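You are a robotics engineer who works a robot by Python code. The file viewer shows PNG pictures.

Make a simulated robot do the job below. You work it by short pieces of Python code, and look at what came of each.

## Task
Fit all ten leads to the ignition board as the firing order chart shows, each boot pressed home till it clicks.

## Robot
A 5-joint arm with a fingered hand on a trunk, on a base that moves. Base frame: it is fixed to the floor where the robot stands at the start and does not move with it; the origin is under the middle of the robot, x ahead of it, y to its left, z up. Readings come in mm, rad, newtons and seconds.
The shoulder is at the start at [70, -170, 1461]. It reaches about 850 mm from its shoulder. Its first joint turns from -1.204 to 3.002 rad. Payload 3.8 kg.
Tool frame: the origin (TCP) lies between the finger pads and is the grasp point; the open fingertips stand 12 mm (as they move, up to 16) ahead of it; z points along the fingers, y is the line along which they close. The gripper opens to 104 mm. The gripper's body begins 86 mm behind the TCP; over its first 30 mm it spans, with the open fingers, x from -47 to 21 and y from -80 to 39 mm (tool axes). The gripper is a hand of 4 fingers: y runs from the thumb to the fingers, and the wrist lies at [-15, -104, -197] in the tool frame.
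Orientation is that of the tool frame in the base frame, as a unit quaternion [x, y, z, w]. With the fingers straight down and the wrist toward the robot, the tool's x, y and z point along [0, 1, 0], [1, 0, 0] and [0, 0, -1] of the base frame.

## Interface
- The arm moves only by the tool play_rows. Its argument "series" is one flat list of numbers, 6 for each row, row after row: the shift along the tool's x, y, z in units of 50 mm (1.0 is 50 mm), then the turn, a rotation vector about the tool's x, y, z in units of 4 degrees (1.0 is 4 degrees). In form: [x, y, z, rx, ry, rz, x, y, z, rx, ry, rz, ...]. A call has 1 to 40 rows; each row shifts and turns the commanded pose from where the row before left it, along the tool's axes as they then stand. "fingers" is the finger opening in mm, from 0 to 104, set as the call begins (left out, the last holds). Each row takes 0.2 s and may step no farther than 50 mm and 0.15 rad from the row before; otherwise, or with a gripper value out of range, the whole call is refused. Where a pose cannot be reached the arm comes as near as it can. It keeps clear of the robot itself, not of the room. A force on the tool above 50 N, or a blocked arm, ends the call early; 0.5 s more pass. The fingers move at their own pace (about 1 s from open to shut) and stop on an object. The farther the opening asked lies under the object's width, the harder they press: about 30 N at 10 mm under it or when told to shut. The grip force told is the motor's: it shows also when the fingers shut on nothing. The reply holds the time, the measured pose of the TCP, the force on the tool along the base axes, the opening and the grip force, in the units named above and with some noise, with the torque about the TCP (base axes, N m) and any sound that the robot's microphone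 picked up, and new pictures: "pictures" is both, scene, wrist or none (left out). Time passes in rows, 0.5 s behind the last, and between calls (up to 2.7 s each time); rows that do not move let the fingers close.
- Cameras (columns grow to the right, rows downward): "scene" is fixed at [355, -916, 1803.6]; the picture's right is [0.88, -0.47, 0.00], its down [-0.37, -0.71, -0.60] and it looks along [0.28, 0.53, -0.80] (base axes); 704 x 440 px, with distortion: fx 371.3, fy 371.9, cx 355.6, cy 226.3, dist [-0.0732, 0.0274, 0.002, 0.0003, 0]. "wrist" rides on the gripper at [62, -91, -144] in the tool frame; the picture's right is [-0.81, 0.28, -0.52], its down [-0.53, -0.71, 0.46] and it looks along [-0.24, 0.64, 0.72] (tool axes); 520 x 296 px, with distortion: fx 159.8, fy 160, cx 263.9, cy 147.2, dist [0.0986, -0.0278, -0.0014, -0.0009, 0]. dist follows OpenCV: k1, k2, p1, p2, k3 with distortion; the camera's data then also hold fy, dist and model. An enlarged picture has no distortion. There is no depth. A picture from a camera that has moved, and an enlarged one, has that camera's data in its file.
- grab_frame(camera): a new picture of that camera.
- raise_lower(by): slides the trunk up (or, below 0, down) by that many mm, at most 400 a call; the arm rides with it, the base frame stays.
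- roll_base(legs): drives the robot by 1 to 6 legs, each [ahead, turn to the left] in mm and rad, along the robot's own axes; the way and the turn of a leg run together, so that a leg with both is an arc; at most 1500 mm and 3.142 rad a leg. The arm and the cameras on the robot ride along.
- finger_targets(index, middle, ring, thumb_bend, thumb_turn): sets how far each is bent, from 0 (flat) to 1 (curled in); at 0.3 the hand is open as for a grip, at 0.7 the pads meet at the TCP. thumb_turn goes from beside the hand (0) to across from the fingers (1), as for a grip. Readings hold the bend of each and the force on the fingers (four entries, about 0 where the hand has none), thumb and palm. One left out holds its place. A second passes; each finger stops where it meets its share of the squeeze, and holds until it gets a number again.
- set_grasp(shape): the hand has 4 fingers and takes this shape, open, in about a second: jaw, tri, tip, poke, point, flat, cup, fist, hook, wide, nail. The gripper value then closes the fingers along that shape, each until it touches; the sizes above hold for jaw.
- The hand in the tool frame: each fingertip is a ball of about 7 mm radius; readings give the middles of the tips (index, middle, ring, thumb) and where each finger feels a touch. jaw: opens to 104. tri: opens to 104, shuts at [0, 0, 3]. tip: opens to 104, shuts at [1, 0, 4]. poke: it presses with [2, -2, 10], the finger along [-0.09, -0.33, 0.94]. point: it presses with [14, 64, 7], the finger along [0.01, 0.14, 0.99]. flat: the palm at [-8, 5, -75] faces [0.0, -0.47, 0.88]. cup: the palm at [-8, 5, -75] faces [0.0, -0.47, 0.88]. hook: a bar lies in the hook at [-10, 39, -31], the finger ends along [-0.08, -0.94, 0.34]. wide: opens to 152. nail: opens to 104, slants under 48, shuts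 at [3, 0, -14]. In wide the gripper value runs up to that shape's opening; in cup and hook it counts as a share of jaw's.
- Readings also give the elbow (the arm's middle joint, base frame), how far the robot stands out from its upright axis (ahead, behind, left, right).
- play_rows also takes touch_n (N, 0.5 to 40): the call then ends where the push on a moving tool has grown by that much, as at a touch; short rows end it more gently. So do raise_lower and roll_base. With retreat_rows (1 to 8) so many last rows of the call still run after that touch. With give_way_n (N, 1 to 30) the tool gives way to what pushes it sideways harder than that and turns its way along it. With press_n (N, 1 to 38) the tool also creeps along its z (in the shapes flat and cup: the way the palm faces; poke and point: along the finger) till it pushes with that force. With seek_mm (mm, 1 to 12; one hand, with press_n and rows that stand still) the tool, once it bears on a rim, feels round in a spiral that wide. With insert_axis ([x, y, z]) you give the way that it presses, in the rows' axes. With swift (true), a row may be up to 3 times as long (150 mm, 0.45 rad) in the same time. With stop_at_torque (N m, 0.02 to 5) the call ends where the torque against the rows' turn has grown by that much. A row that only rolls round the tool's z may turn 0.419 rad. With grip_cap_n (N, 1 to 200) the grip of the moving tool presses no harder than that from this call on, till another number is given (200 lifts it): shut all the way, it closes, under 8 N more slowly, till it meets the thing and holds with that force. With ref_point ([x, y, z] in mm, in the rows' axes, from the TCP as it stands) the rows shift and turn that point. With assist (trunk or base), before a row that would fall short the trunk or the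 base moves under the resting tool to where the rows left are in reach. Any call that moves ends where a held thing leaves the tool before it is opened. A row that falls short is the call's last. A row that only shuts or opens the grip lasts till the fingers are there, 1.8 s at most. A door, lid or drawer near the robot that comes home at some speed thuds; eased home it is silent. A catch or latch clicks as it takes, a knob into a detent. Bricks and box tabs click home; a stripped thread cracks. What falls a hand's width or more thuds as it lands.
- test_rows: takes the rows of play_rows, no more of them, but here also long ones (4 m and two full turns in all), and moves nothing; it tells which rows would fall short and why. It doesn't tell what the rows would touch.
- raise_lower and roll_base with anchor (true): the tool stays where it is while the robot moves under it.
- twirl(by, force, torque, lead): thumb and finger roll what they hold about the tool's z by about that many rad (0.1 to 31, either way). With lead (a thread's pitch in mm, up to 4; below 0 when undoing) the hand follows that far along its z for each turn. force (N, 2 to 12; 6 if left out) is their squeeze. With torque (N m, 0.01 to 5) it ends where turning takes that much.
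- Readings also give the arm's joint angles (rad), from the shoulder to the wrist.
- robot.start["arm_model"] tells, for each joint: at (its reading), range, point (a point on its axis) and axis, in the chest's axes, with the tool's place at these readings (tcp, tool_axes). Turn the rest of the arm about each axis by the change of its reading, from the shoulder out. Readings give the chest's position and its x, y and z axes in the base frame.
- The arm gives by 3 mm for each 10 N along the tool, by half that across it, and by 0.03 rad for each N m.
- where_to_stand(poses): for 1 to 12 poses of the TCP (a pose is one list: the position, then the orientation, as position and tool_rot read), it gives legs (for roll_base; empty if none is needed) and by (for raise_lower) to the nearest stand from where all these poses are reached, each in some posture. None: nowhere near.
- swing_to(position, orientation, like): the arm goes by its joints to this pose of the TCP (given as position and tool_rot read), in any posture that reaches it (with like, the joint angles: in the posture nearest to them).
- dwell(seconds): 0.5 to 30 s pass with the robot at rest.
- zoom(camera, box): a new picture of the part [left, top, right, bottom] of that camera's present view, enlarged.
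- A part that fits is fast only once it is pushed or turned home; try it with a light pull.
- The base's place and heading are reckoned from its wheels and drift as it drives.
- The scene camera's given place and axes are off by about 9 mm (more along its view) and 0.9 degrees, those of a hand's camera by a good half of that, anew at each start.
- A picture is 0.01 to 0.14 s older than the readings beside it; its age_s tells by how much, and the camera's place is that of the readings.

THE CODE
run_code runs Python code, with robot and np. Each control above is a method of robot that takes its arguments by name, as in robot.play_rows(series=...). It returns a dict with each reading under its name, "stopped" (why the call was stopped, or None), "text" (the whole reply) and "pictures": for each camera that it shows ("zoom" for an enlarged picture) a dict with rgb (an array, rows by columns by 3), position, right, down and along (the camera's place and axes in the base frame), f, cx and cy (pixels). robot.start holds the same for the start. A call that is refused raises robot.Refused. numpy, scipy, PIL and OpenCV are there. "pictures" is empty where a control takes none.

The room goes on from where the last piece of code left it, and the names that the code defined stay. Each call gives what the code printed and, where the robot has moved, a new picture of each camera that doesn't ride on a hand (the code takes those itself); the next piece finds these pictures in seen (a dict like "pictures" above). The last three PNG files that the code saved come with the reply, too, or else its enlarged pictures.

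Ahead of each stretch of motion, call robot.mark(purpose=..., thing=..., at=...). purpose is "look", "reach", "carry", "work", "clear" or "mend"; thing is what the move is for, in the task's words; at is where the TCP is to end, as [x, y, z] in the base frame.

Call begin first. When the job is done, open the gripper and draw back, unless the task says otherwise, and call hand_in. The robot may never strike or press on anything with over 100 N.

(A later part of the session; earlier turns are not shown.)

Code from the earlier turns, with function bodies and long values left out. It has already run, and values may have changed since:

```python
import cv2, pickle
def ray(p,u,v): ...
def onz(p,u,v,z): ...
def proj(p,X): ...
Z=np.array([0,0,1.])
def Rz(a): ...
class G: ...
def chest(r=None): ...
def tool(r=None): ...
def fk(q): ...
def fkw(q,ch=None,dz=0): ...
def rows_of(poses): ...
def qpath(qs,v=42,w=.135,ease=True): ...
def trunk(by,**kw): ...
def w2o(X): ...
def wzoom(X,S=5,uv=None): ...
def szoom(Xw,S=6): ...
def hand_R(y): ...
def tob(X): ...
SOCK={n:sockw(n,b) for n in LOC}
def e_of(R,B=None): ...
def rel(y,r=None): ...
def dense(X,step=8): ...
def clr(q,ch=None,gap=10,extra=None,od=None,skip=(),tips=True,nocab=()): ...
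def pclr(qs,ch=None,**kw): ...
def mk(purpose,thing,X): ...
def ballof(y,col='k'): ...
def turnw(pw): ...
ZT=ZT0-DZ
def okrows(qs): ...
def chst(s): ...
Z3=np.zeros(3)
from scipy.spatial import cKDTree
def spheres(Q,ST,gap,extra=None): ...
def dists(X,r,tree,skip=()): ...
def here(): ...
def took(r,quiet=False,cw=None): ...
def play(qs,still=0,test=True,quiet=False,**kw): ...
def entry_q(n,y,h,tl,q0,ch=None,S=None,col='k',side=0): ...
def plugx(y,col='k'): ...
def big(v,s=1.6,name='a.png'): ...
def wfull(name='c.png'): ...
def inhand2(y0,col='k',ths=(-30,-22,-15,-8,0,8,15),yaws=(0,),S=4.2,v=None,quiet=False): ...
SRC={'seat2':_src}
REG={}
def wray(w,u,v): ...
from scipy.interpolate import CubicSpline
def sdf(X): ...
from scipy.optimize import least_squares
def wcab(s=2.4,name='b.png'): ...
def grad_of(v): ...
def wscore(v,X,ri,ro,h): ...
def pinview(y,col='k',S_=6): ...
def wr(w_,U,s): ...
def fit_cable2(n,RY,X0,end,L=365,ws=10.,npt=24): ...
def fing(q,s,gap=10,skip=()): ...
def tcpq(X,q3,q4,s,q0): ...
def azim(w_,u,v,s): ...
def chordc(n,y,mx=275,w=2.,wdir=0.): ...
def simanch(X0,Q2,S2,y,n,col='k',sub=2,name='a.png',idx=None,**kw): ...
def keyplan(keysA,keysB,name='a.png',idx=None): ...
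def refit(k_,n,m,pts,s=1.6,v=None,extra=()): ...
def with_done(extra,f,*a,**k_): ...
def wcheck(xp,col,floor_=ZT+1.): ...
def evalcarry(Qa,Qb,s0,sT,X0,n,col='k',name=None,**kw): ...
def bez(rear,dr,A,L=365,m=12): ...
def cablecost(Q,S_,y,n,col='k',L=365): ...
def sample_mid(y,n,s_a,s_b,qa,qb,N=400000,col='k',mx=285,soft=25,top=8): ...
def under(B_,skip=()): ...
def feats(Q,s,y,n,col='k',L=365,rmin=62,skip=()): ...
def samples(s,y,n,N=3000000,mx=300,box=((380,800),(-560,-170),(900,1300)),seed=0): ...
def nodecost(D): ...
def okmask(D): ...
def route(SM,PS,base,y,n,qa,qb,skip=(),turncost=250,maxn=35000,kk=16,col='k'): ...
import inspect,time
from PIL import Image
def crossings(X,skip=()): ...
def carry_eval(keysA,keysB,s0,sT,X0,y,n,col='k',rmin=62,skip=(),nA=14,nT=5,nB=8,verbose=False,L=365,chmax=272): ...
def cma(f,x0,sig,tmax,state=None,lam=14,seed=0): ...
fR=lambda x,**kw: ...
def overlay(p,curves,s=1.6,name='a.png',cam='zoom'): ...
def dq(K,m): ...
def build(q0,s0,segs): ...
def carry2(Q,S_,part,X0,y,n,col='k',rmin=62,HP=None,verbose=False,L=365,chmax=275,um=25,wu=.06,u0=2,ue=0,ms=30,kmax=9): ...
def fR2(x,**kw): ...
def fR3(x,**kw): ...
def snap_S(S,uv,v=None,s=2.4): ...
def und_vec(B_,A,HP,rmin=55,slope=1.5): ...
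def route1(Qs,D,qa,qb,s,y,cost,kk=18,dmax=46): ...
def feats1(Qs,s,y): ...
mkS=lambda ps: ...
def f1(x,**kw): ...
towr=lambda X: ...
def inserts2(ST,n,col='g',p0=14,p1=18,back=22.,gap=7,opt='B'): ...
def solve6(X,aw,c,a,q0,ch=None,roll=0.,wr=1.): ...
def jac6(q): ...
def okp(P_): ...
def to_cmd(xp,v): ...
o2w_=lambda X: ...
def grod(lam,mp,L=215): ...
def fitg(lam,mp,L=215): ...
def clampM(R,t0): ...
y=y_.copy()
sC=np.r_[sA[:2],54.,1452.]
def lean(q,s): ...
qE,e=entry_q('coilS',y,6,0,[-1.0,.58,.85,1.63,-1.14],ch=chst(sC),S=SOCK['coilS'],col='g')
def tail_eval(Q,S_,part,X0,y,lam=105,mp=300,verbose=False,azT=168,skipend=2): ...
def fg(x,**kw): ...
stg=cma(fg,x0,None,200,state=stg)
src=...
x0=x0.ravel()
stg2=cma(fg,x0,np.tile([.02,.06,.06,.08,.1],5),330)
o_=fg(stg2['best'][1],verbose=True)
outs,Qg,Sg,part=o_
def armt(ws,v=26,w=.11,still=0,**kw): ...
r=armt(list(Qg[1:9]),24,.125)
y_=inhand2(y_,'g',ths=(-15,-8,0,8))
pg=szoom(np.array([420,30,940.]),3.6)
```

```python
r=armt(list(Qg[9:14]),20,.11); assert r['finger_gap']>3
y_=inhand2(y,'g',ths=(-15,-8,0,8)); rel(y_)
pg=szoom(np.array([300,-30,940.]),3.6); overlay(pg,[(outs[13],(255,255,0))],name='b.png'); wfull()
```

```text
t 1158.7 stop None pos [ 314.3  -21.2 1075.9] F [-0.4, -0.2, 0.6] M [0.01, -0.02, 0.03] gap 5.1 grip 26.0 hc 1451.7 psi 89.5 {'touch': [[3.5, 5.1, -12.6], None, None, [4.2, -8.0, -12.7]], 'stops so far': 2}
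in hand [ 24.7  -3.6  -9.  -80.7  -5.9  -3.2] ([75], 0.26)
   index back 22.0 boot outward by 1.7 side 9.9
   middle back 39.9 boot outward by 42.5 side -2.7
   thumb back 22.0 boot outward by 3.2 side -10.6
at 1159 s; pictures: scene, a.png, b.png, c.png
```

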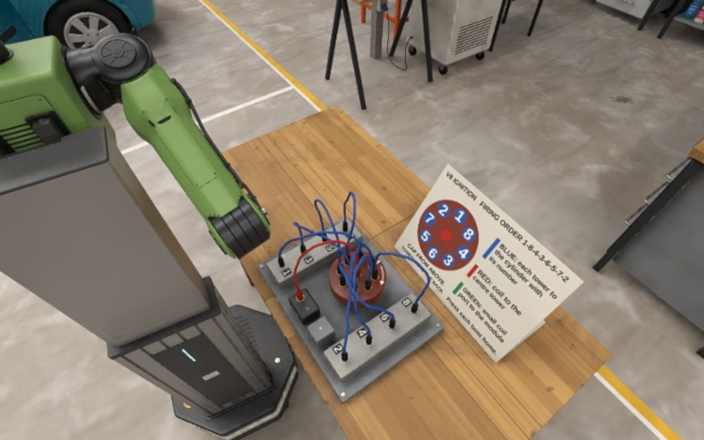

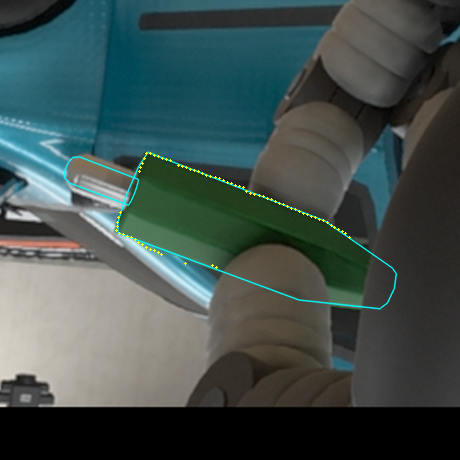

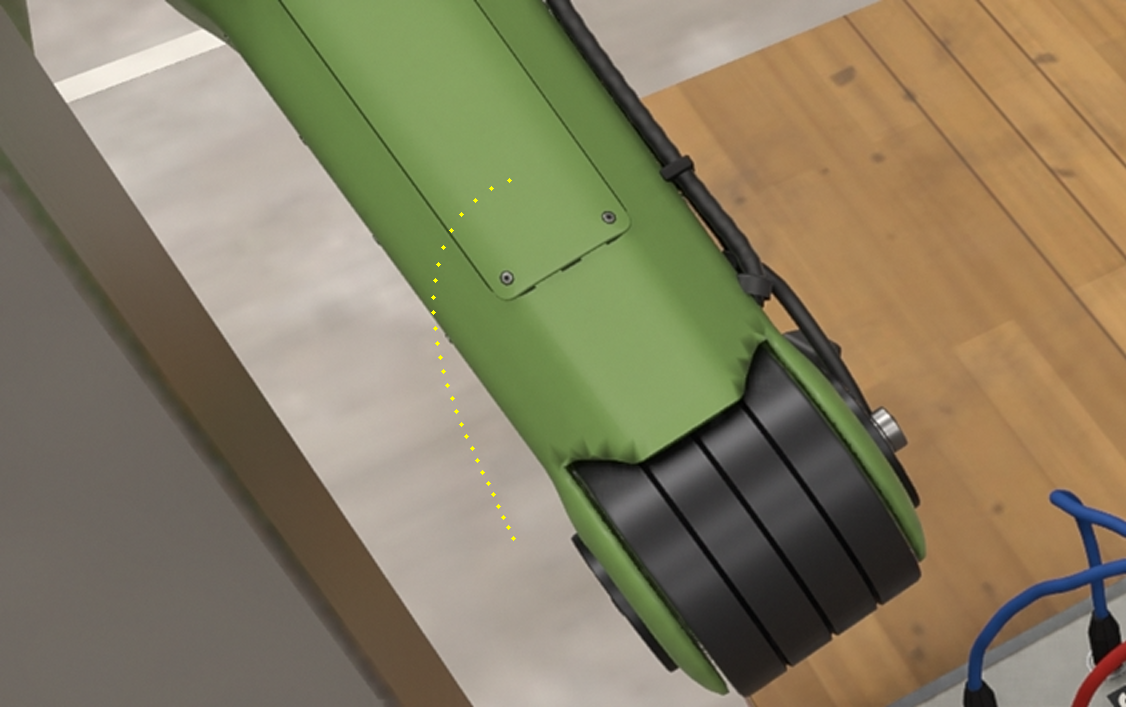

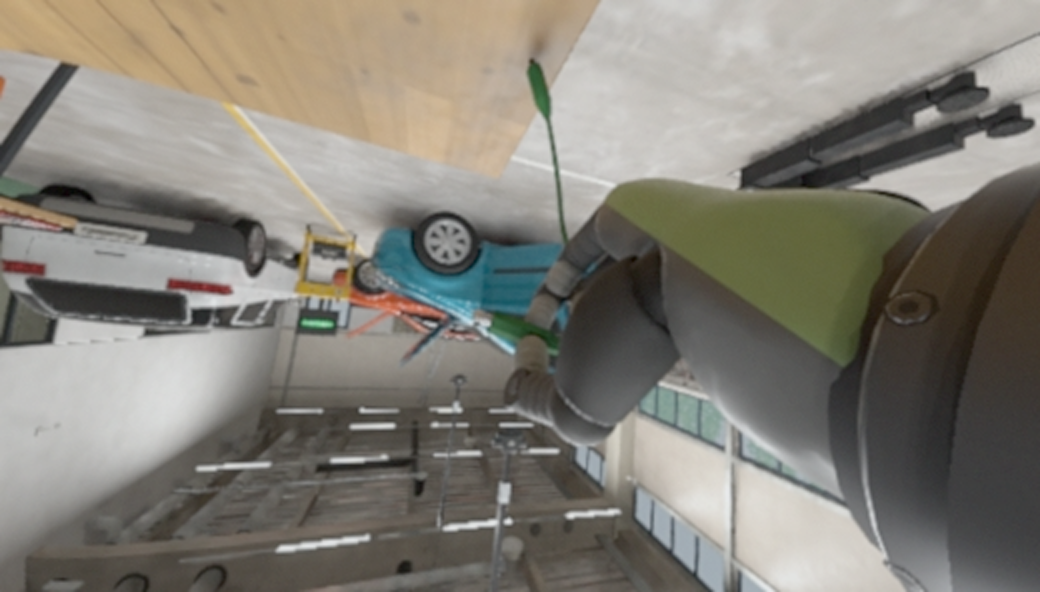

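```python
r=turnw(54); print(here()); assert r['finger_gap']>3
print(pclr(list(Qg[19:24]),gap=6))
r=armt(list(Qg[19:24]),20,.09); assert r['finger_gap']>3
y_=inhand2(y,'g',ths=(-15,-8,0,8)); rel(y_)
pg=szoom(np.array([330,-380,920.]),3.6); overlay(pg,[(outs[23],(255,255,0))],name='b.png'); wcab(name='c.png');
```

```text
t 1160.9 stop None pos [ 411.7 -195.  1073.9] F [0.7, 0.1, -0.8] M [0.0, 0.0, 0.0] gap 5.1 grip 25.8 hc 1454.0 psi 53.0 {'touch': [[2.8, 4.6, -13.5], None, None, [3.5, -8.2, -13.2]], 'stops so far': 2}
[ 108.7  -249.07   52.99 1454.  ]
((44.6, 'cam', 'boot coil', 1), (37.2, 'cam', 'r', 1))
t 1163.8 stop None pos [ 348.4 -404.4 1011.8] F [-0.5, 0.3, 0.4] M [-0.04, 0.01, -0.01] gap 5.1 grip 25.8 hc 1454.0 psi 53.0 {'touch': [[3.3, 5.3, -13.2], None, None, [3.9, -7.8, -13.4]], 'stops so far': 2}
in hand [ 24.5  -1.8  -6.2 -74.6  -1.2  -6.8] ([88], 0.27)
   index back 21.7 boot outward by 2.2 side 9.9
   middle back 44.9 boot outward by 41.0 side -1.4
   thumb back 23.5 boot outward by 3.4 side -10.6
at 1164 s; pictures: scene, a.png, b.png, c.png
```

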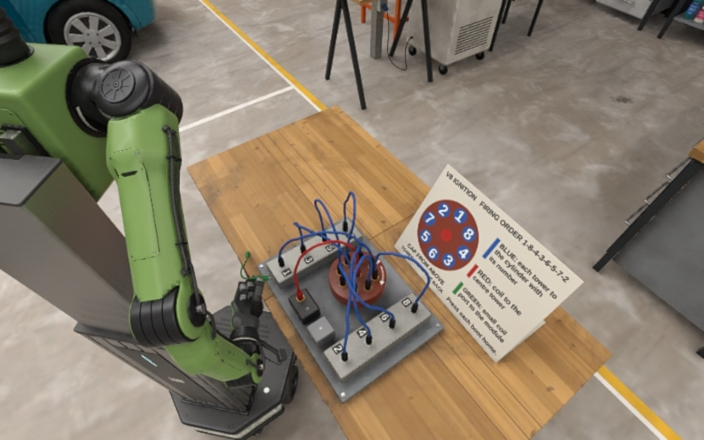

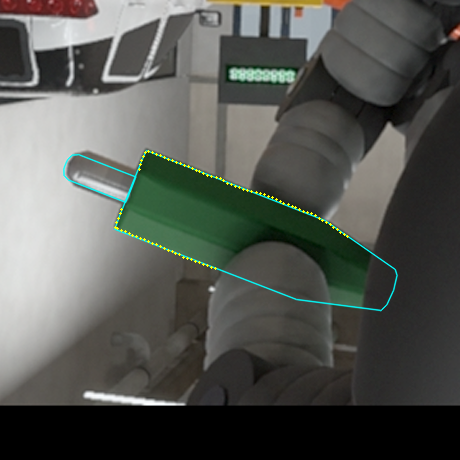

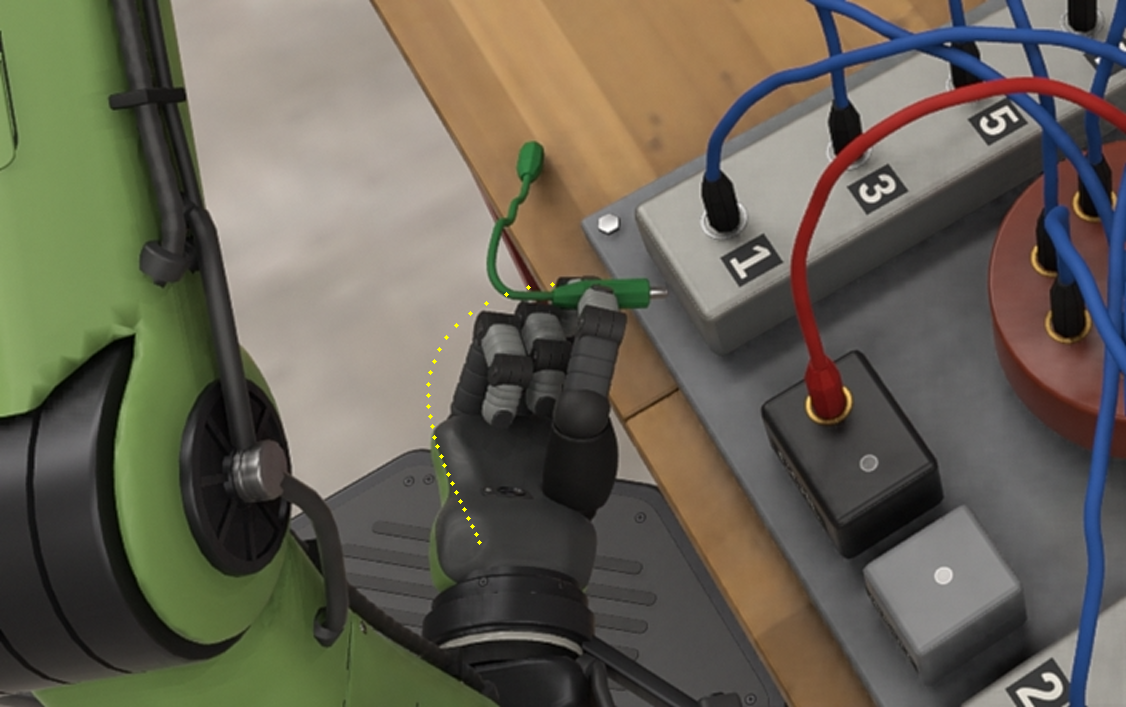

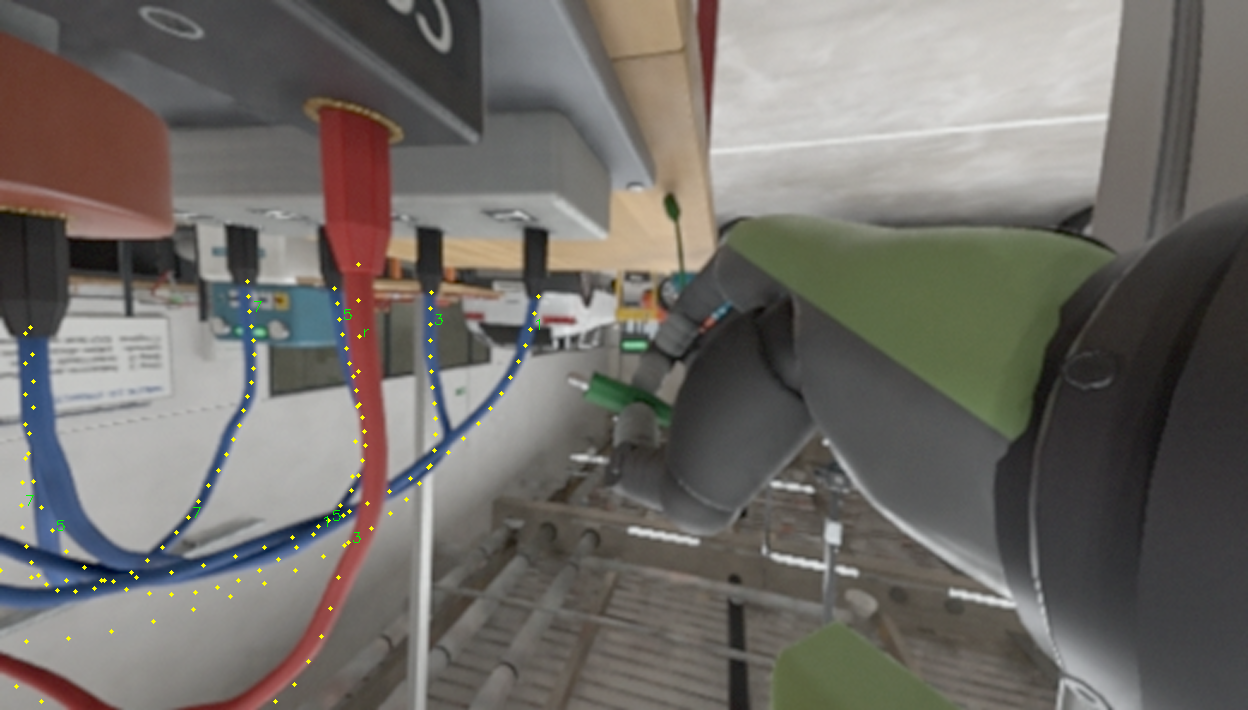

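```python
y=y_.copy(); y[5]=0; a=hand_R(y)[:,0]
o1,d1_=ray(pg,533/1.6,143/1.6); wv=G.wv; o2,d2_=wray(wv,671/2.4,192/2.4) if False else (None,None)
tip=onz(pg,533/1.6,143/1.6,ZT+4); print('tip',tip.round(),tob(tip).round())
sN=here(); p0,B0=fkw(G.q,chst(sN)); r0=p0+B0@(y[:3]-40*a); d0=-(B0@a); print(r0.round(),d0.round(2))
def pinned(r0,d0,tip,lam=105,mp=300):
    R=grod(lam,mp); n=R.n; T=np.array([d0*(1-t)**3+(tip-r0)/np.linalg.norm(tip-r0)*t*1.5 for t in np.linspace(0,1,n+1)]); R.T=T/np.linalg.norm(T,axis=1)[:,None]
    R.N=np.r_[np.zeros(n+3),5e4]; R.Xp=np.zeros((n+4,3)); R.Xp[-1]=tip; X=R.solve(r0,d0,obst=False,it=1500); return R,X
R,X=pinned(r0,d0,tip); overlay(pg,[(X,(255,255,0))],name='b.png'); Tg0=R.T.copy(); Xg1=X.copy()
def dragsim(Q,S_,mu=1.,sub=4,show=True):
    R=grod(105,300); R.T=Tg0.copy(); R.N=np.r_[np.zeros(R.n+3),250.]; R.Xp=Xg1.copy(); t=np.arange(0,len(Q)-1+1e-9,1/sub); Qi=np.stack([np.interp(t,np.arange(len(Q)),c) for c in Q.T],1); Si=np.stack([np.interp(t,np.arange(len(Q)),c) for c in S_.T],1)
    Xh,r,nm,p,B=spheres(Qi,Si,6,plugx(y,'g')); tree=cKDTree(np.vstack(list(G.cab.values()))); h,s=dists(Xh,r,tree); out=[]
    for i in range(len(t)):
        X=R.solve(p[i]+B[i]@(y[:3]-40*a),-B[i]@a,mu=mu,it=250); out.append(X.copy()); Sd=sdf(dense(X,4)[6:])
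        if show and i%sub==0: print(int(t[i]),Qi[i].round(2).tolist(),'rear',tob(X[0]).round(),'tip',tob(X[-1]).round(),'obj %.0f'%min(d.min() for k_,d in Sd.items() if k_!='table'),'soft %.0f hard %.0f'%(s[i].min(),h[i].min()))
    return out
qE,e=entry_q('coilS',y,6,0,qE,ch=chst(sN),S=SOCK['coilS'],col='g'); qHv,e=entry_q('coilS',y,26,8,qE,ch=chst(sN),S=SOCK['coilS'],col='g',side=14)
for name_,keys in (('as planned',[Qg[24],Qg[25],qHv]),('lift first',[[-1.07,.24,1.12,1.85,-2.4],[-1.06,.36,.98,1.85,-2.0],[-1.04,.47,.88,1.75,-1.7],qHv]),('lift, west',[[-1.08,.18,1.0,1.9,-2.2],[-1.06,.33,.92,1.85,-1.9],[-1.04,.47,.88,1.75,-1.65],qHv])):
    print(name_); Q,S_,part=build(G.q,sN,[('a',keys,9)]); dragsim(Q,S_)
```

```text
tip [ 348. -218.  864.] [-157.  291.  864.]
[ 334. -405. 1011.] [-0.93  0.14  0.34]
as planned
0 [-1.04, 0.3, 1.14, 1.52, -2.45] rear [-195.  107. 1011.] tip [-169.  277.  862.] obj 37 soft 61 hard 59
1 [-1.04, 0.32, 1.07, 1.56, -2.37] rear [-197.   89. 1006.] tip [-187.  261.  862.] obj 40 soft 50 hard 52
2 [-1.03, 0.34, 1.01, 1.59, -2.28] rear [-196.   73. 1002.] tip [-271.  126.  790.] obj 111 soft 42 hard 42
3 [-1.03, 0.36, 0.97, 1.62, -2.17] rear [-192.   58.  999.] tip [-282.   84.  790.] obj 106 soft 36 hard 35
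4 [-1.03, 0.39, 0.92, 1.64, -2.03] rear [-185.   44.  996.] tip [-279.   67.  792.] obj 96 soft 32 hard 30
5 [-1.02, 0.42, 0.89, 1.65, -1.88] rear [-174.   31.  994.] tip [-272.   53.  797.] obj 86 soft 29 hard 25
6 [-1.02, 0.46, 0.89, 1.65, -1.75] rear [-162.   25.  993.] tip [-262.   43.  802.] obj 76 soft 25 hard 20
7 [-1.03, 0.49, 0.89, 1.64, -1.63] rear [-150.   18.  993.] tip [-252.   35.  807.] obj 67 soft 22 hard 19
8 [-1.05, 0.54, 0.9, 1.61, -1.51] rear [-138.   11.  992.] tip [-241.   31.  812.] obj 60 soft 23 hard 21
9 [-1.07, 0.58, 0.94, 1.58, -1.4] rear [-125.    7.  992.] tip [-228.   34.  817.] obj 54 soft 17 hard 16
lift first
0 [-1.04, 0.3, 1.14, 1.52, -2.45] rear [-195.  107. 1011.] tip [-169.  277.  862.] obj 37 soft 61 hard 59
1 [-1.06, 0.26, 1.13, 1.73, -2.44] rear [-222.  101. 1050.] tip [-289.  143.  829.] obj 129 soft 64 hard 95
2 [-1.07, 0.24, 1.12, 1.85, -2.41] rear [-236.   93. 1070.] tip [-320.  109.  850.] obj 158 soft 64 hard 107
3 [-1.07, 0.26, 1.09, 1.85, -2.32] rear [-233.   84. 1065.] tip [-320.   96.  848.] obj 158 soft 64 hard 102
4 [-1.06, 0.32, 1.02, 1.85, -2.13] rear [-218.   63. 1054.] tip [-311.   68.  844.] obj 149 soft 64 hard 85
5 [-1.06, 0.37, 0.96, 1.85, -1.96] rear [-202.   45. 1044.] tip [-299.   44.  841.] obj 136 soft 49 hard 64
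6 [-1.05, 0.43, 0.9, 1.8, -1.81] rear [-183.   28. 1026.] tip [-284.   28.  831.] obj 112 soft 36 hard 41
7 [-1.04, 0.48, 0.88, 1.74, -1.67] rear [-162.   17. 1012.] tip [-265.   21.  823.] obj 89 soft 28 hard 27
8 [-1.05, 0.53, 0.89, 1.67, -1.54] rear [-143.   10. 1001.] tip [-247.   21.  819.] obj 70 soft 25 hard 24
9 [-1.07, 0.58, 0.94, 1.58, -1.4] rear [-125.    7.  992.] tip [-228.   34.  817.] obj 54 soft 17 hard 16
lift, west
0 [-1.04, 0.3, 1.14, 1.52, -2.45] rear [-195.  107. 1011.] tip [-169.  277.  862.] obj 37 soft 61 hard 59
1 [-1.06, 0.22, 1.09, 1.72, -2.39] rear [-234.   96. 1037.] tip [-301.  142.  819.] obj 141 soft 64 hard 97
2 [-1.08, 0.19, 1.04, 1.85, -2.3] rear [-257.   83. 1055.] tip [-344.  103.  840.] obj 182 soft 64 hard 120
3 [-1.08, 0.18, 1.0, 1.9, -2.2] rear [-267.   72. 1057.] tip [-358.   89.  847.] obj 196 soft 64 hard 126
4 [-1.07, 0.23, 0.96, 1.89, -2.07] rear [-253.   58. 1047.] tip [-348.   69.  842.] obj 181 soft 64 hard 108
5 [-1.06, 0.32, 0.92, 1.85, -1.92] rear [-223.   42. 1036.] tip [-322.   45.  837.] obj 150 soft 64 hard 78
6 [-1.05, 0.39, 0.9, 1.81, -1.79] rear [-196.   29. 1025.] tip [-297.   29.  831.] obj 121 soft 49 hard 52
7 [-1.04, 0.47, 0.88, 1.75, -1.66] rear [-168.   19. 1013.] tip [-271.   19.  825.] obj 93 soft 31 hard 30
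8 [-1.05, 0.53, 0.89, 1.68, -1.53] rear [-144.   12. 1003.] tip [-248.   19.  821.] obj 72 soft 23 hard 23
9 [-1.07, 0.58, 0.94, 1.58, -1.4] rear [-125.    7.  992.] tip [-228.   34.  817.] obj 54 soft 17 hard 16
at 1164 s; pictures: b.png
```

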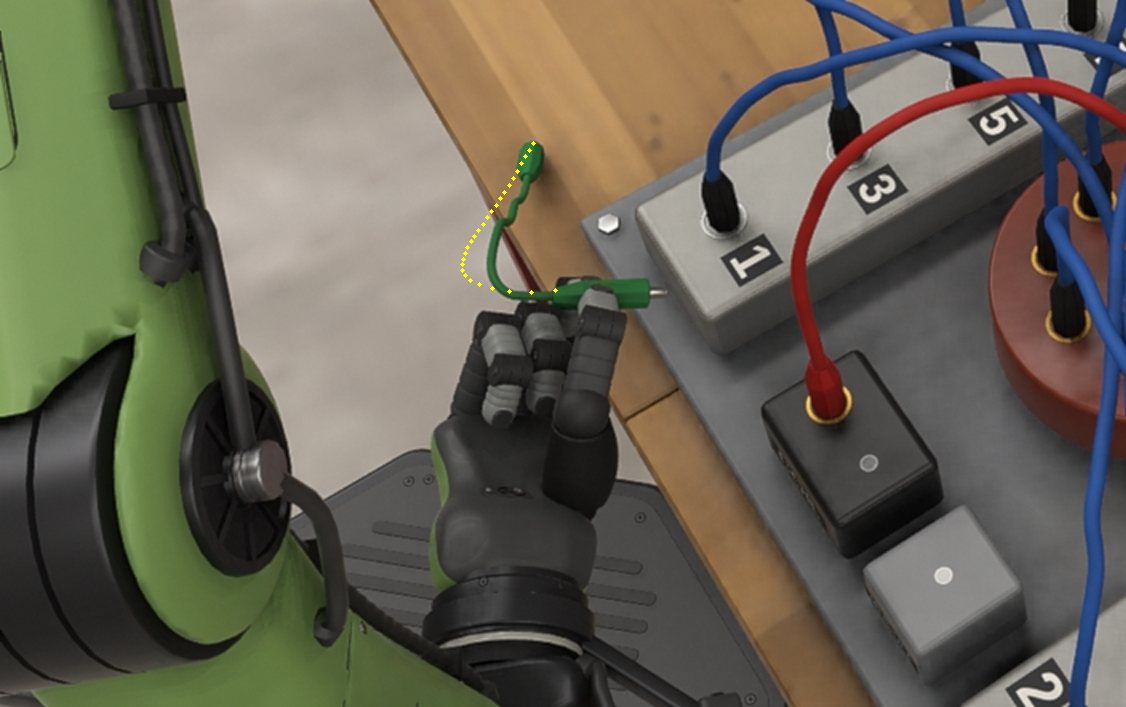

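```python
Q,S_,part=build(G.q,sN,[('a',[[-1.07,.23,1.11,1.85,-2.38],[-1.06,.35,.98,1.85,-2.0],[-1.04,.47,.88,1.75,-1.7],qHv],9)]); Qn=Q; on=dragsim(Q,S_,show=False)
r=armt(list(Qn[1:6]),16,.08); assert r['finger_gap']>3
pg=szoom(np.array([320,-440,940.]),3.6); overlay(pg,[(on[20],(255,255,0))],name='b.png'); wcab(name='c.png');
```

```text
t 1166.8 stop None pos [ 343.6 -463.9 1037.4] F [-0.4, 0.0, -1.0] M [0.04, -0.01, -0.01] gap 4.9 grip 25.7 hc 1454.0 psi 53.0 {'touch': [[3.4, 4.3, -13.4], None, None, [4.0, -6.8, -13.5]], 'stops so far': 2}
at 1168 s; pictures: scene, b.png, c.png
```

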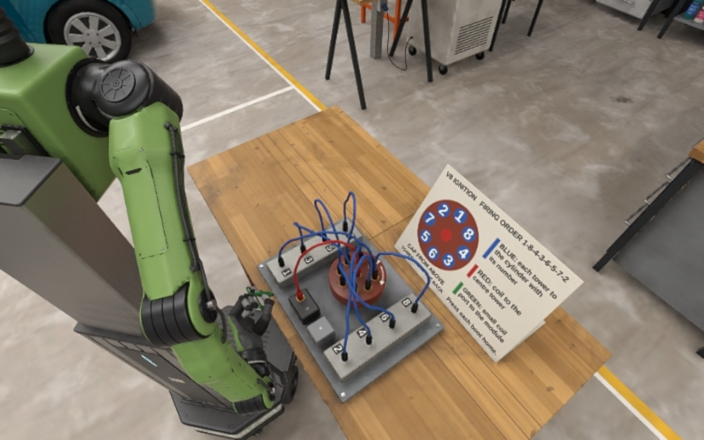

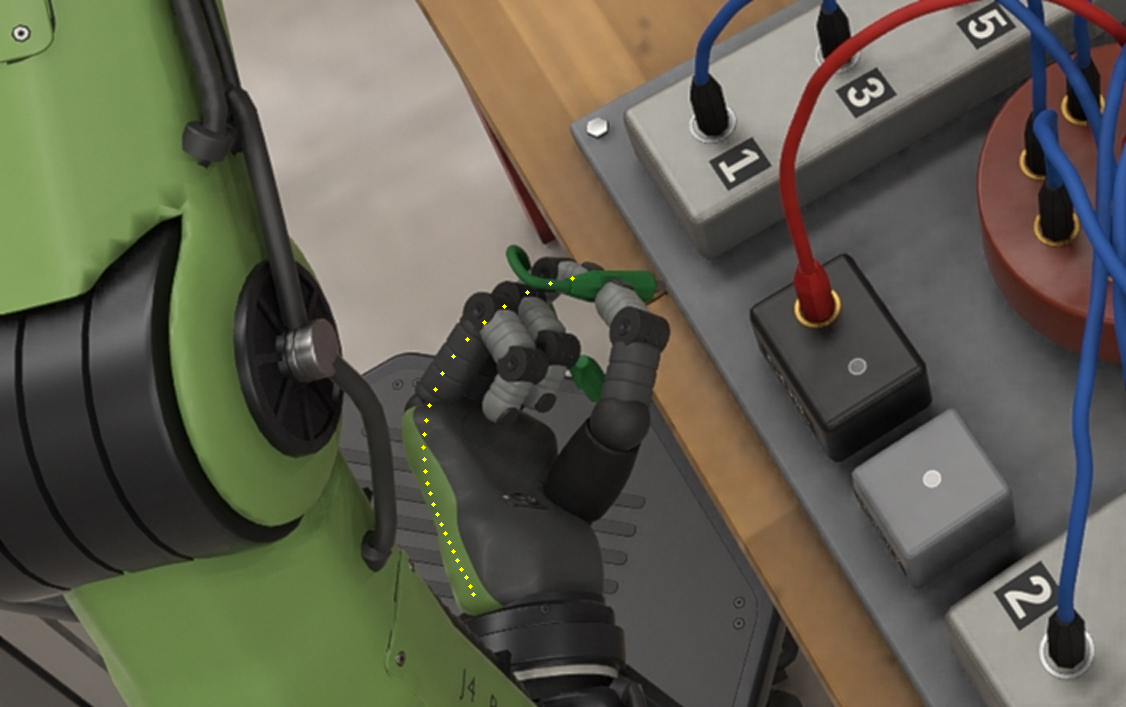

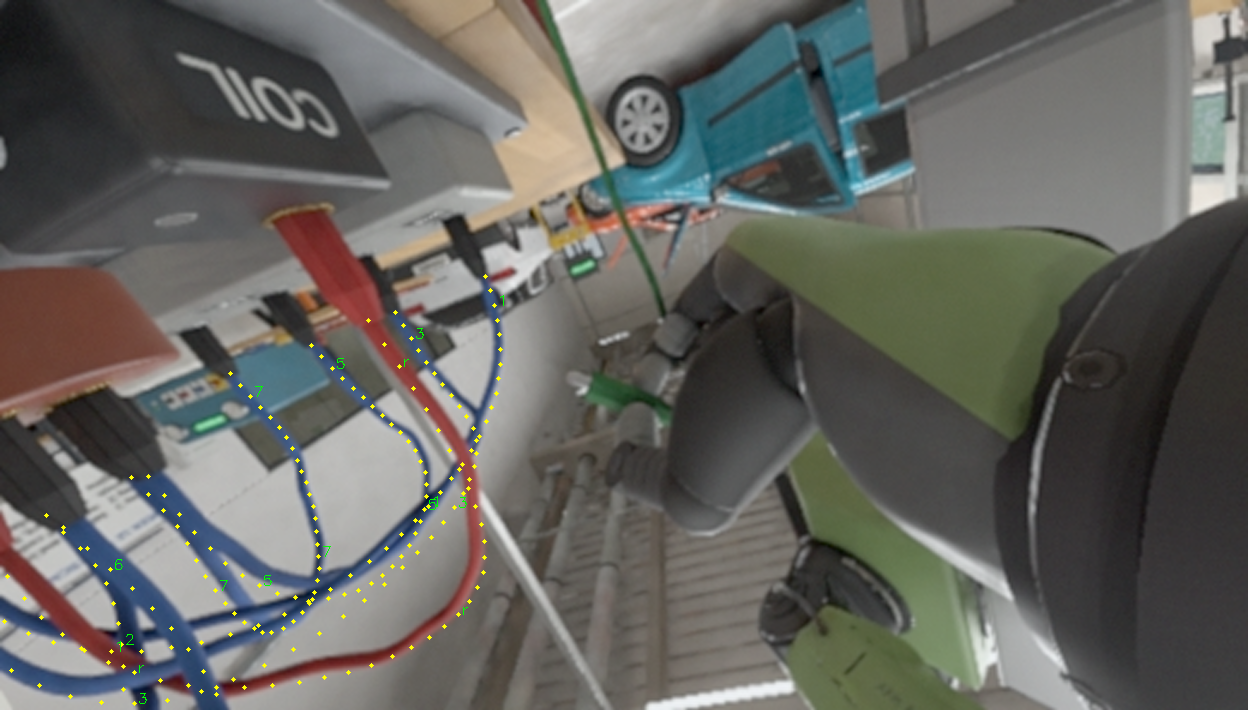

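```python
pg=szoom(np.array([330,-440,960.]),6); Image.fromarray(cv2.resize(pg['rgb'],None,fx=2,fy=2,interpolation=cv2.INTER_CUBIC)).save('b.png'); wv=wcab(name='c.png')
p0,B0=fkw(G.q,chst(here())); r0=p0+B0@(y[:3]-40*a); d0=-(B0@a); print(r0.round(),d0.round(2),(proj(pg,r0[None])*2).round())
```

```text
[ 333. -468. 1043.] [-0.72 -0.1   0.69] [[683. 355.]]
at 1171 s; pictures: b.png, c.png
```

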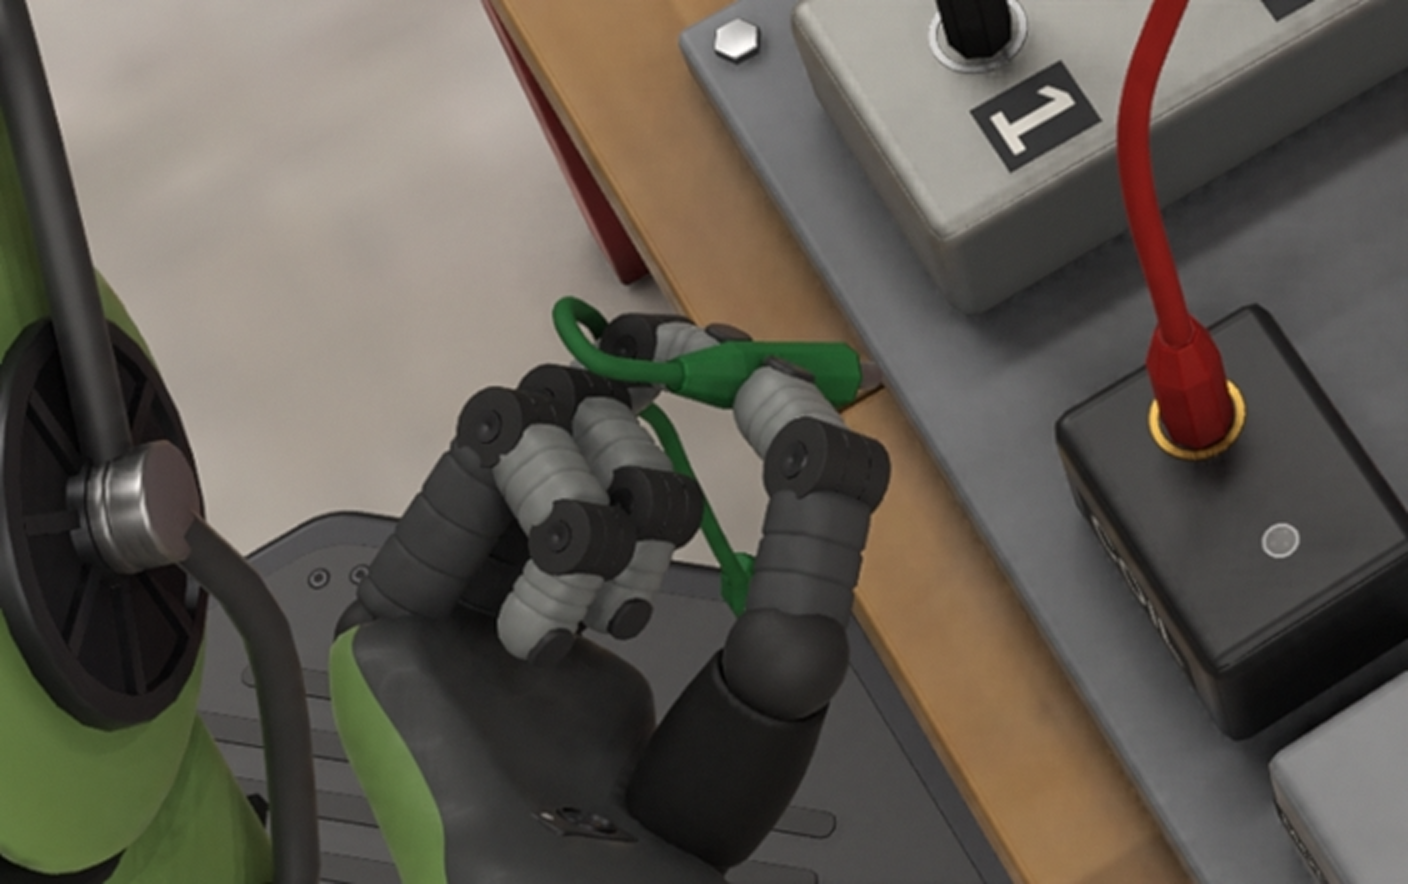

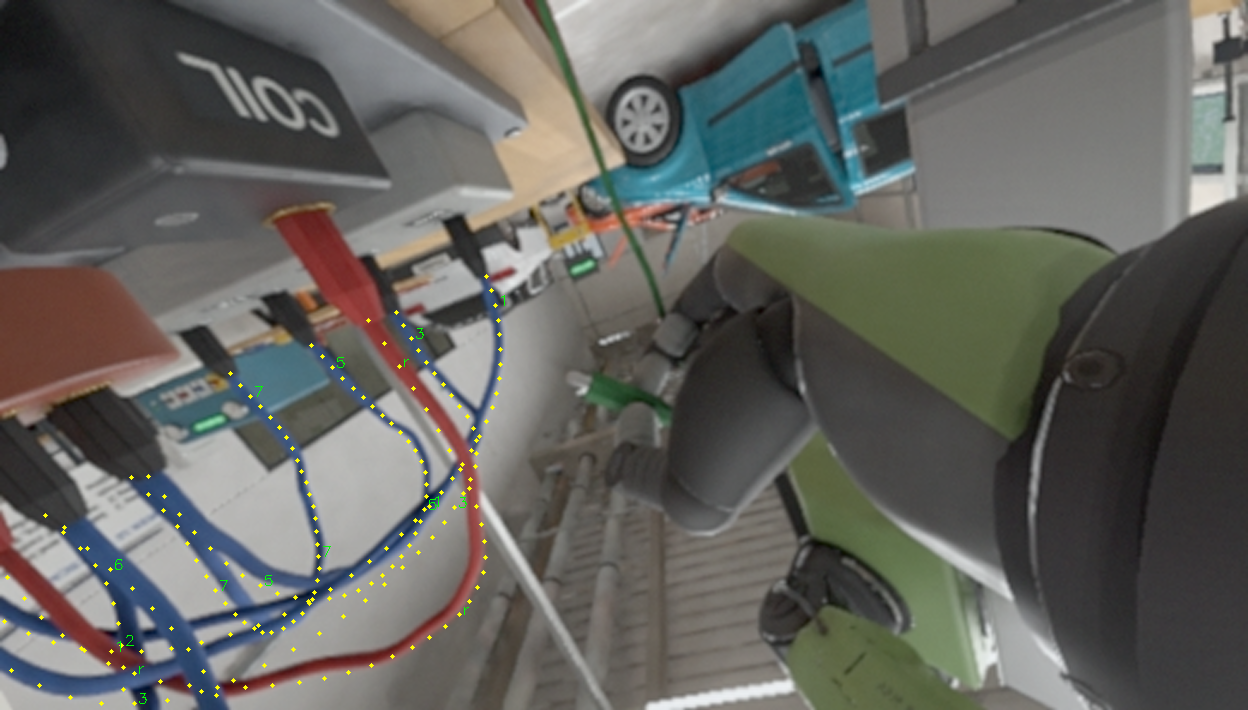

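```python
def fit_free(r0,d0,RY,endray,X0,L=215,npt=22,ws=6.):
    X=dense(X0,3); X=X[np.linspace(0,len(X)-1,npt).round().astype(int)]; l=L/(npt-1)
    def f(x):
        X=x.reshape(-1,3); D=np.diff(X,axis=0); nn=np.linalg.norm(D,axis=1); T=D/nn[:,None]; Xd=CubicSpline(np.arange(npt),X)(np.linspace(0,npt-1,400)); r=[]
        for o,d in RY: W=Xd-o; W=W-np.outer(W@d,d); r.append(W[np.argmin((W*W).sum(1))])
        W=X[-1]-endray[0]; W=W-endray[1]*(W@endray[1])
        return np.concatenate([(nn-l)*2,(np.diff(np.vstack([d0,T]),axis=0)*ws).ravel(),np.ravel(r)*.8,W,(X[0]-r0)*.6,(T[-1]+Z)*6])
    r=least_squares(f,X.ravel(),max_nfev=150); print('cost %.1f'%r.cost); return r.x.reshape(-1,3)
def wrays(wv,pts,s=2.4):
    out=[]
    for u,v_ in pts: o,d=wray(wv,(u-(s-1)/2)/s,(v_-(s-1)/2)/s); out.append((o2w_(o),Rz(G.od[2]/1000)@d))
    return out
RY=[ray(pg,u/2,v_/2) for u,v_ in [(660,376),(620,370),(585,352),(565,322),(568,302),(590,318),(650,410),(690,490)]]+wrays(wv,[(662,312),(640,258),(615,200),(590,130),(565,65),(542,2)])
X0=np.array([r0,r0+d0*20,r0+[-25,30,15],r0+[-25,60,-30],r0+[-25,70,-140]]); Xf=fit_free(r0,d0,RY,ray(pg,735/2,565/2),X0); print((Xf-r0).round()[::2].tolist(),tob(Xf[-1]).round())
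print('arch az',np.degrees(np.arctan2(*(Xf[-1]-r0)[[1,0]])),'e',e_of(B0)); print('in tool',((Xf-p0)@B0).round()[::2].tolist())
```

```text
cost 31.7
[[0.0, -3.0, -2.0], [-14.0, 5.0, 8.0], [-18.0, 25.0, 6.0], [-17.0, 41.0, -6.0], [-14.0, 49.0, -24.0], [-12.0, 52.0, -44.0], [-12.0, 51.0, -65.0], [-11.0, 49.0, -85.0], [-12.0, 46.0, -106.0], [-11.0, 42.0, -126.0], [-11.0, 39.0, -147.0]] [-210.   84.  885.]
arch az 105.3822696785361 e 74.98394427481982
in tool [[-12.0, -3.0, -19.0], [-28.0, 7.0, -20.0], [-30.0, 26.0, -13.0], [-20.0, 43.0, -8.0], [-3.0, 54.0, -9.0], [15.0, 62.0, -15.0], [32.0, 68.0, -24.0], [50.0, 73.0, -34.0], [67.0, 77.0, -45.0], [84.0, 81.0, -56.0], [102.0, 85.0, -66.0]]
at 1171 s; pictures: none, as the robot has not moved
```

```python
sN=here()
qHv,e=entry_q('coilS',y,17,3,qE,col='g',side=4); print(qHv.round(2),e)
keys=[[-1.03,.35,.84,1.72,-2.0],[-1.0,.43,.79,1.68,-1.78],[-1.01,.51,.82,1.66,-1.5],qHv]
Q,S_,part=build(G.q,sN,[('a',keys,9)])
for q in Q: print(q.round(2),lean(q,sN),tob(fkw(q,chst(sN))[0]).round(),clr(q,chst(sN),6,extra=plugx(y,'g'),od=Z3))
```

```text
[-1.05  0.6   0.91  1.58 -1.19] 44.654969851127966
[-1.06  0.37  0.96  1.85 -1.95] rear [ 333. -468. 1043.] az 188 lean 47 | hand-frame side 152 [-184.   52. 1038.] ((64.1, 'plug', 'boot coil'), (50.6, 'plug', 'r'))
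[-1.04  0.35  0.89  1.77 -1.99] rear [ 330. -477. 1018.] az 178 lean 46 | hand-frame side 141 [-188.   42. 1011.] ((57.7, 'plug', 'boot coil'), (56.1, 'plug', 'r'))
[-1.03  0.35  0.84  1.72 -2.  ] rear [ 330. -485. 1000.] az 173 lean 45 | hand-frame side 135 [-188.   33.  993.] ((55.6, 'plug', 'coil'), (60.1, 'plug', 'r'))
[-1.01  0.37  0.81  1.7  -1.94] rear [ 343. -491.  989.] az 171 lean 42 | hand-frame side 132 [-177.   25.  981.] ((40.0, 'plug', 'coil'), (54.8, 'plug', 'r'))
[-1.    0.42  0.79  1.68 -1.8 ] rear [ 366. -498.  984.] az 171 lean 36 | hand-frame side 131 [-156.   16.  974.] ((23.3, 'plug', 'coil'), (44.9, 'plug', 'r'))
[-1.    0.46  0.8   1.67 -1.67] rear [ 382. -501.  984.] az 172 lean 30 | hand-frame side 131 [-142.   12.  972.] ((18.7, 'plug', 'coil'), (38.9, 'plug', 'r'))
[-1.01  0.5   0.82  1.66 -1.53] rear [ 397. -501.  985.] az 174 lean 23 | hand-frame side 133 [-129.   10.  972.] ((17.7, 'plug', 'coil'), (32.8, 'idx1', 'r'))
[-1.02  0.54  0.84  1.65 -1.41] rear [ 409. -501.  986.] az 176 lean 17 | hand-frame side 134 [-119.   10.  971.] ((16.5, 'plug', 'coil'), (24.5, 'idx1', 'r'))
[-1.03  0.57  0.87  1.62 -1.29] rear [ 418. -499.  986.] az 176 lean 11 | hand-frame side 134 [-111.   11.  969.] ((15.2, 'plug', 'coil'), (17.7, 'idx1', 'r'))
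[-1.05  0.6   0.91  1.58 -1.19] rear [ 425. -496.  985.] az 171 lean 5 | hand-frame side 128 [-105.   13.  968.] ((11.2, 'idx1', 'boot coil'), (12.1, 'idx1', 'r'))
at 1171 s; pictures: none, as the robot has not moved
```

```python
r=armt(list(Q[1:10]),14,.07,still=1); assert r['finger_gap']>3
y_=inhand2(y,'g',ths=(-15,-8,0,8)); rel(y_)
pg=szoom(np.array([390,-470,920.]),6); Image.fromarray(cv2.resize(pg['rgb'],None,fx=2,fy=2,interpolation=cv2.INTER_CUBIC)).save('b.png'); wv=wcab(name='c.png')
```

```text
t 1177.5 stop None pos [ 427.7 -493.2  967. ] F [-0.2, 0.6, 0.1] M [0.01, -0.01, 0.0] gap 4.9 grip 25.6 hc 1454.0 psi 53.0 {'touch': [[3.3, 5.6, -12.1], None, None, [3.6, -7.2, -12.7]], 'stops so far': 2}
in hand [ 23.7  -0.9  -5.2 -71.2   0.9  -3.7] ([87], 0.2)
   index back 21.1 boot outward by 2.1 side 9.9
   middle back 46.9 boot outward by 39.4 side -0.5
   thumb back 23.7 boot outward by 3.2 side -10.6
at 1178 s; pictures: scene, a.png, b.png, c.png
```

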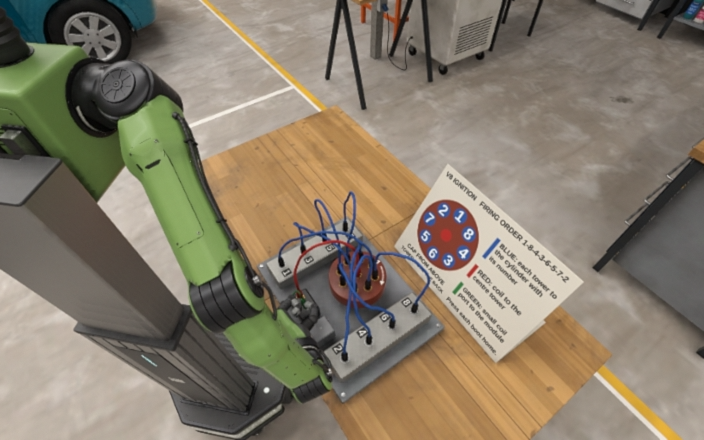

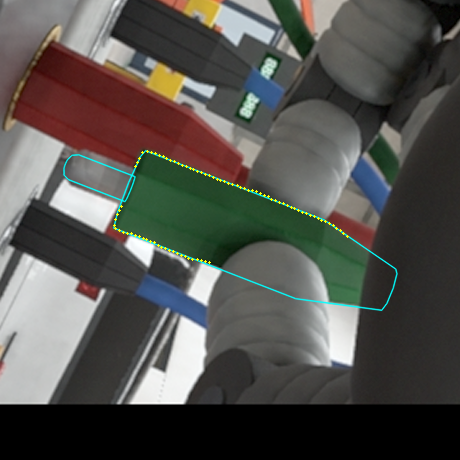

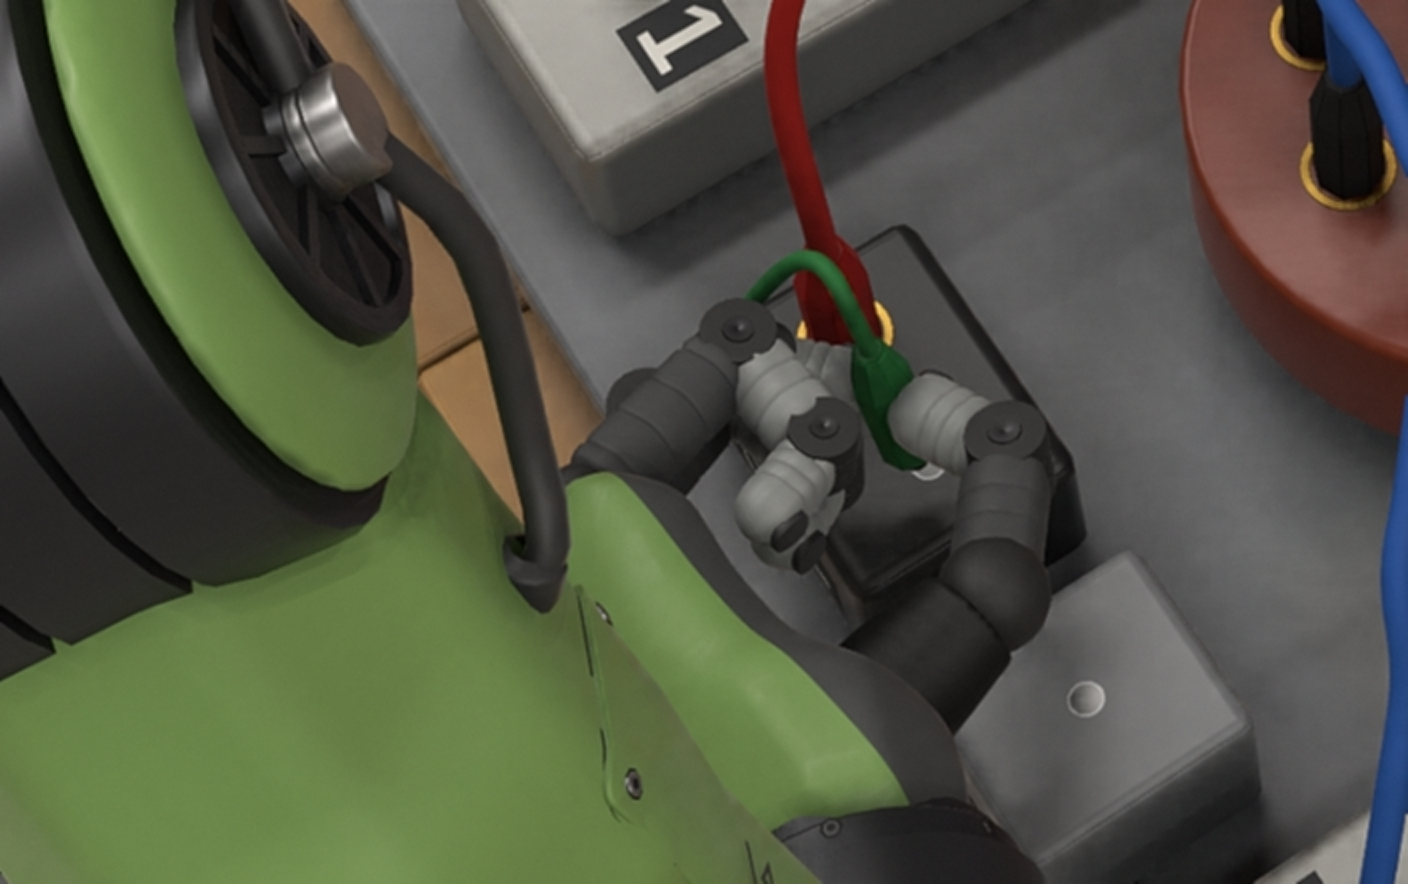

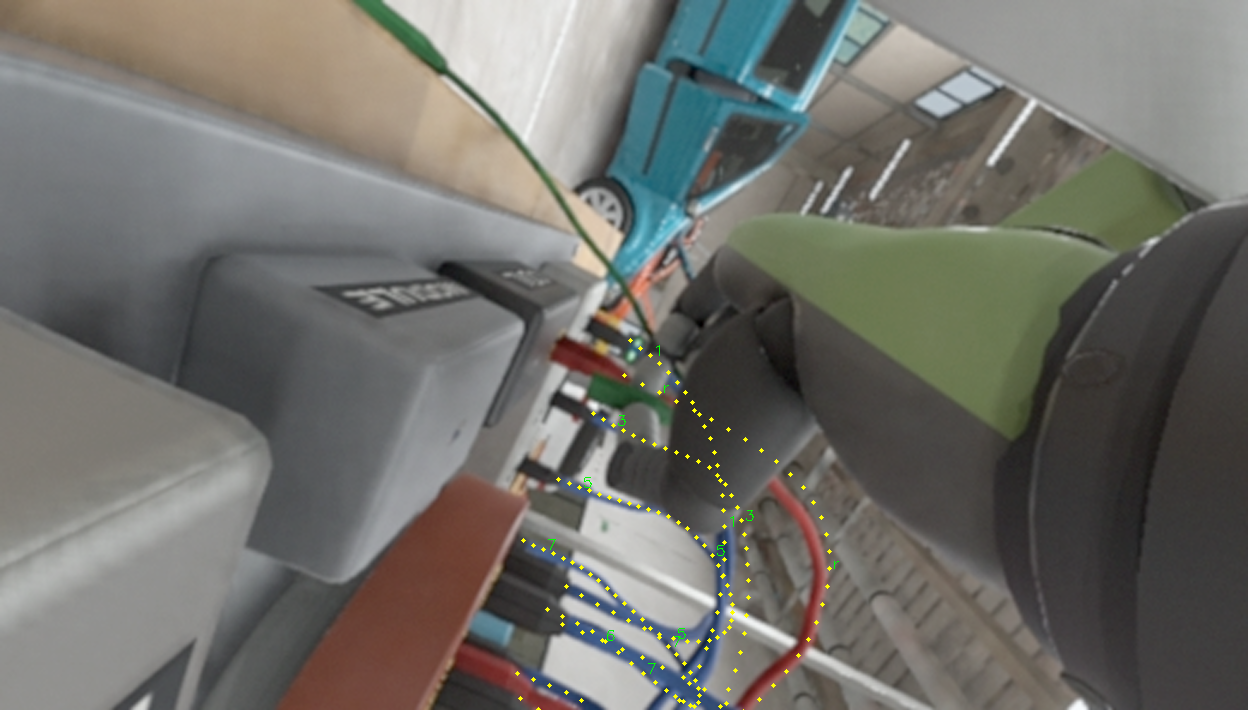

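```python
y=y_.copy()
p_,R_=tool(); bl,a=ballof(y,'g'); v=wzoom(p_+R_@(bl+a*6),6); big(v,2.4,'b.png'); print('cam',v['position'].round(1),'ball',(p_+R_@bl).round(1),'S',w2o(SOCK['coilS']).round(1))
print((proj(v,np.array([w2o(SOCK['coilS']),w2o(SOCK['coil']),p_+R_@bl]))*2.4).round())
print(REG)
```

```text
cam [ 384.4 -658.7  946.3] ball [ 422.5 -501.   937.1] S [ 421.6 -503.6  920.1]
[[444. 260.]
 [578. 153.]
 [670. 377.]]
{'c1': array([ 417.04, -345.95,  920.08]), 'c3': array([ 486.44, -337.05,  920.08]), 'c5': array([ 555.73, -328.17,  920.08]), 'T3': array([ 552.49, -517.63,  945.08]), 'T6': array([ 535.05, -487.01,  945.08]), 'coil': array([ 424.85, -460.95,  920.08]), 'coilS': array([ 429.44, -496.77,  920.08]), 'mod': array([ 437.7 , -560.47,  920.08]), 'c6': array([ 595.18, -635.7 ,  920.08])}
at 1178 s; pictures: b.png
```

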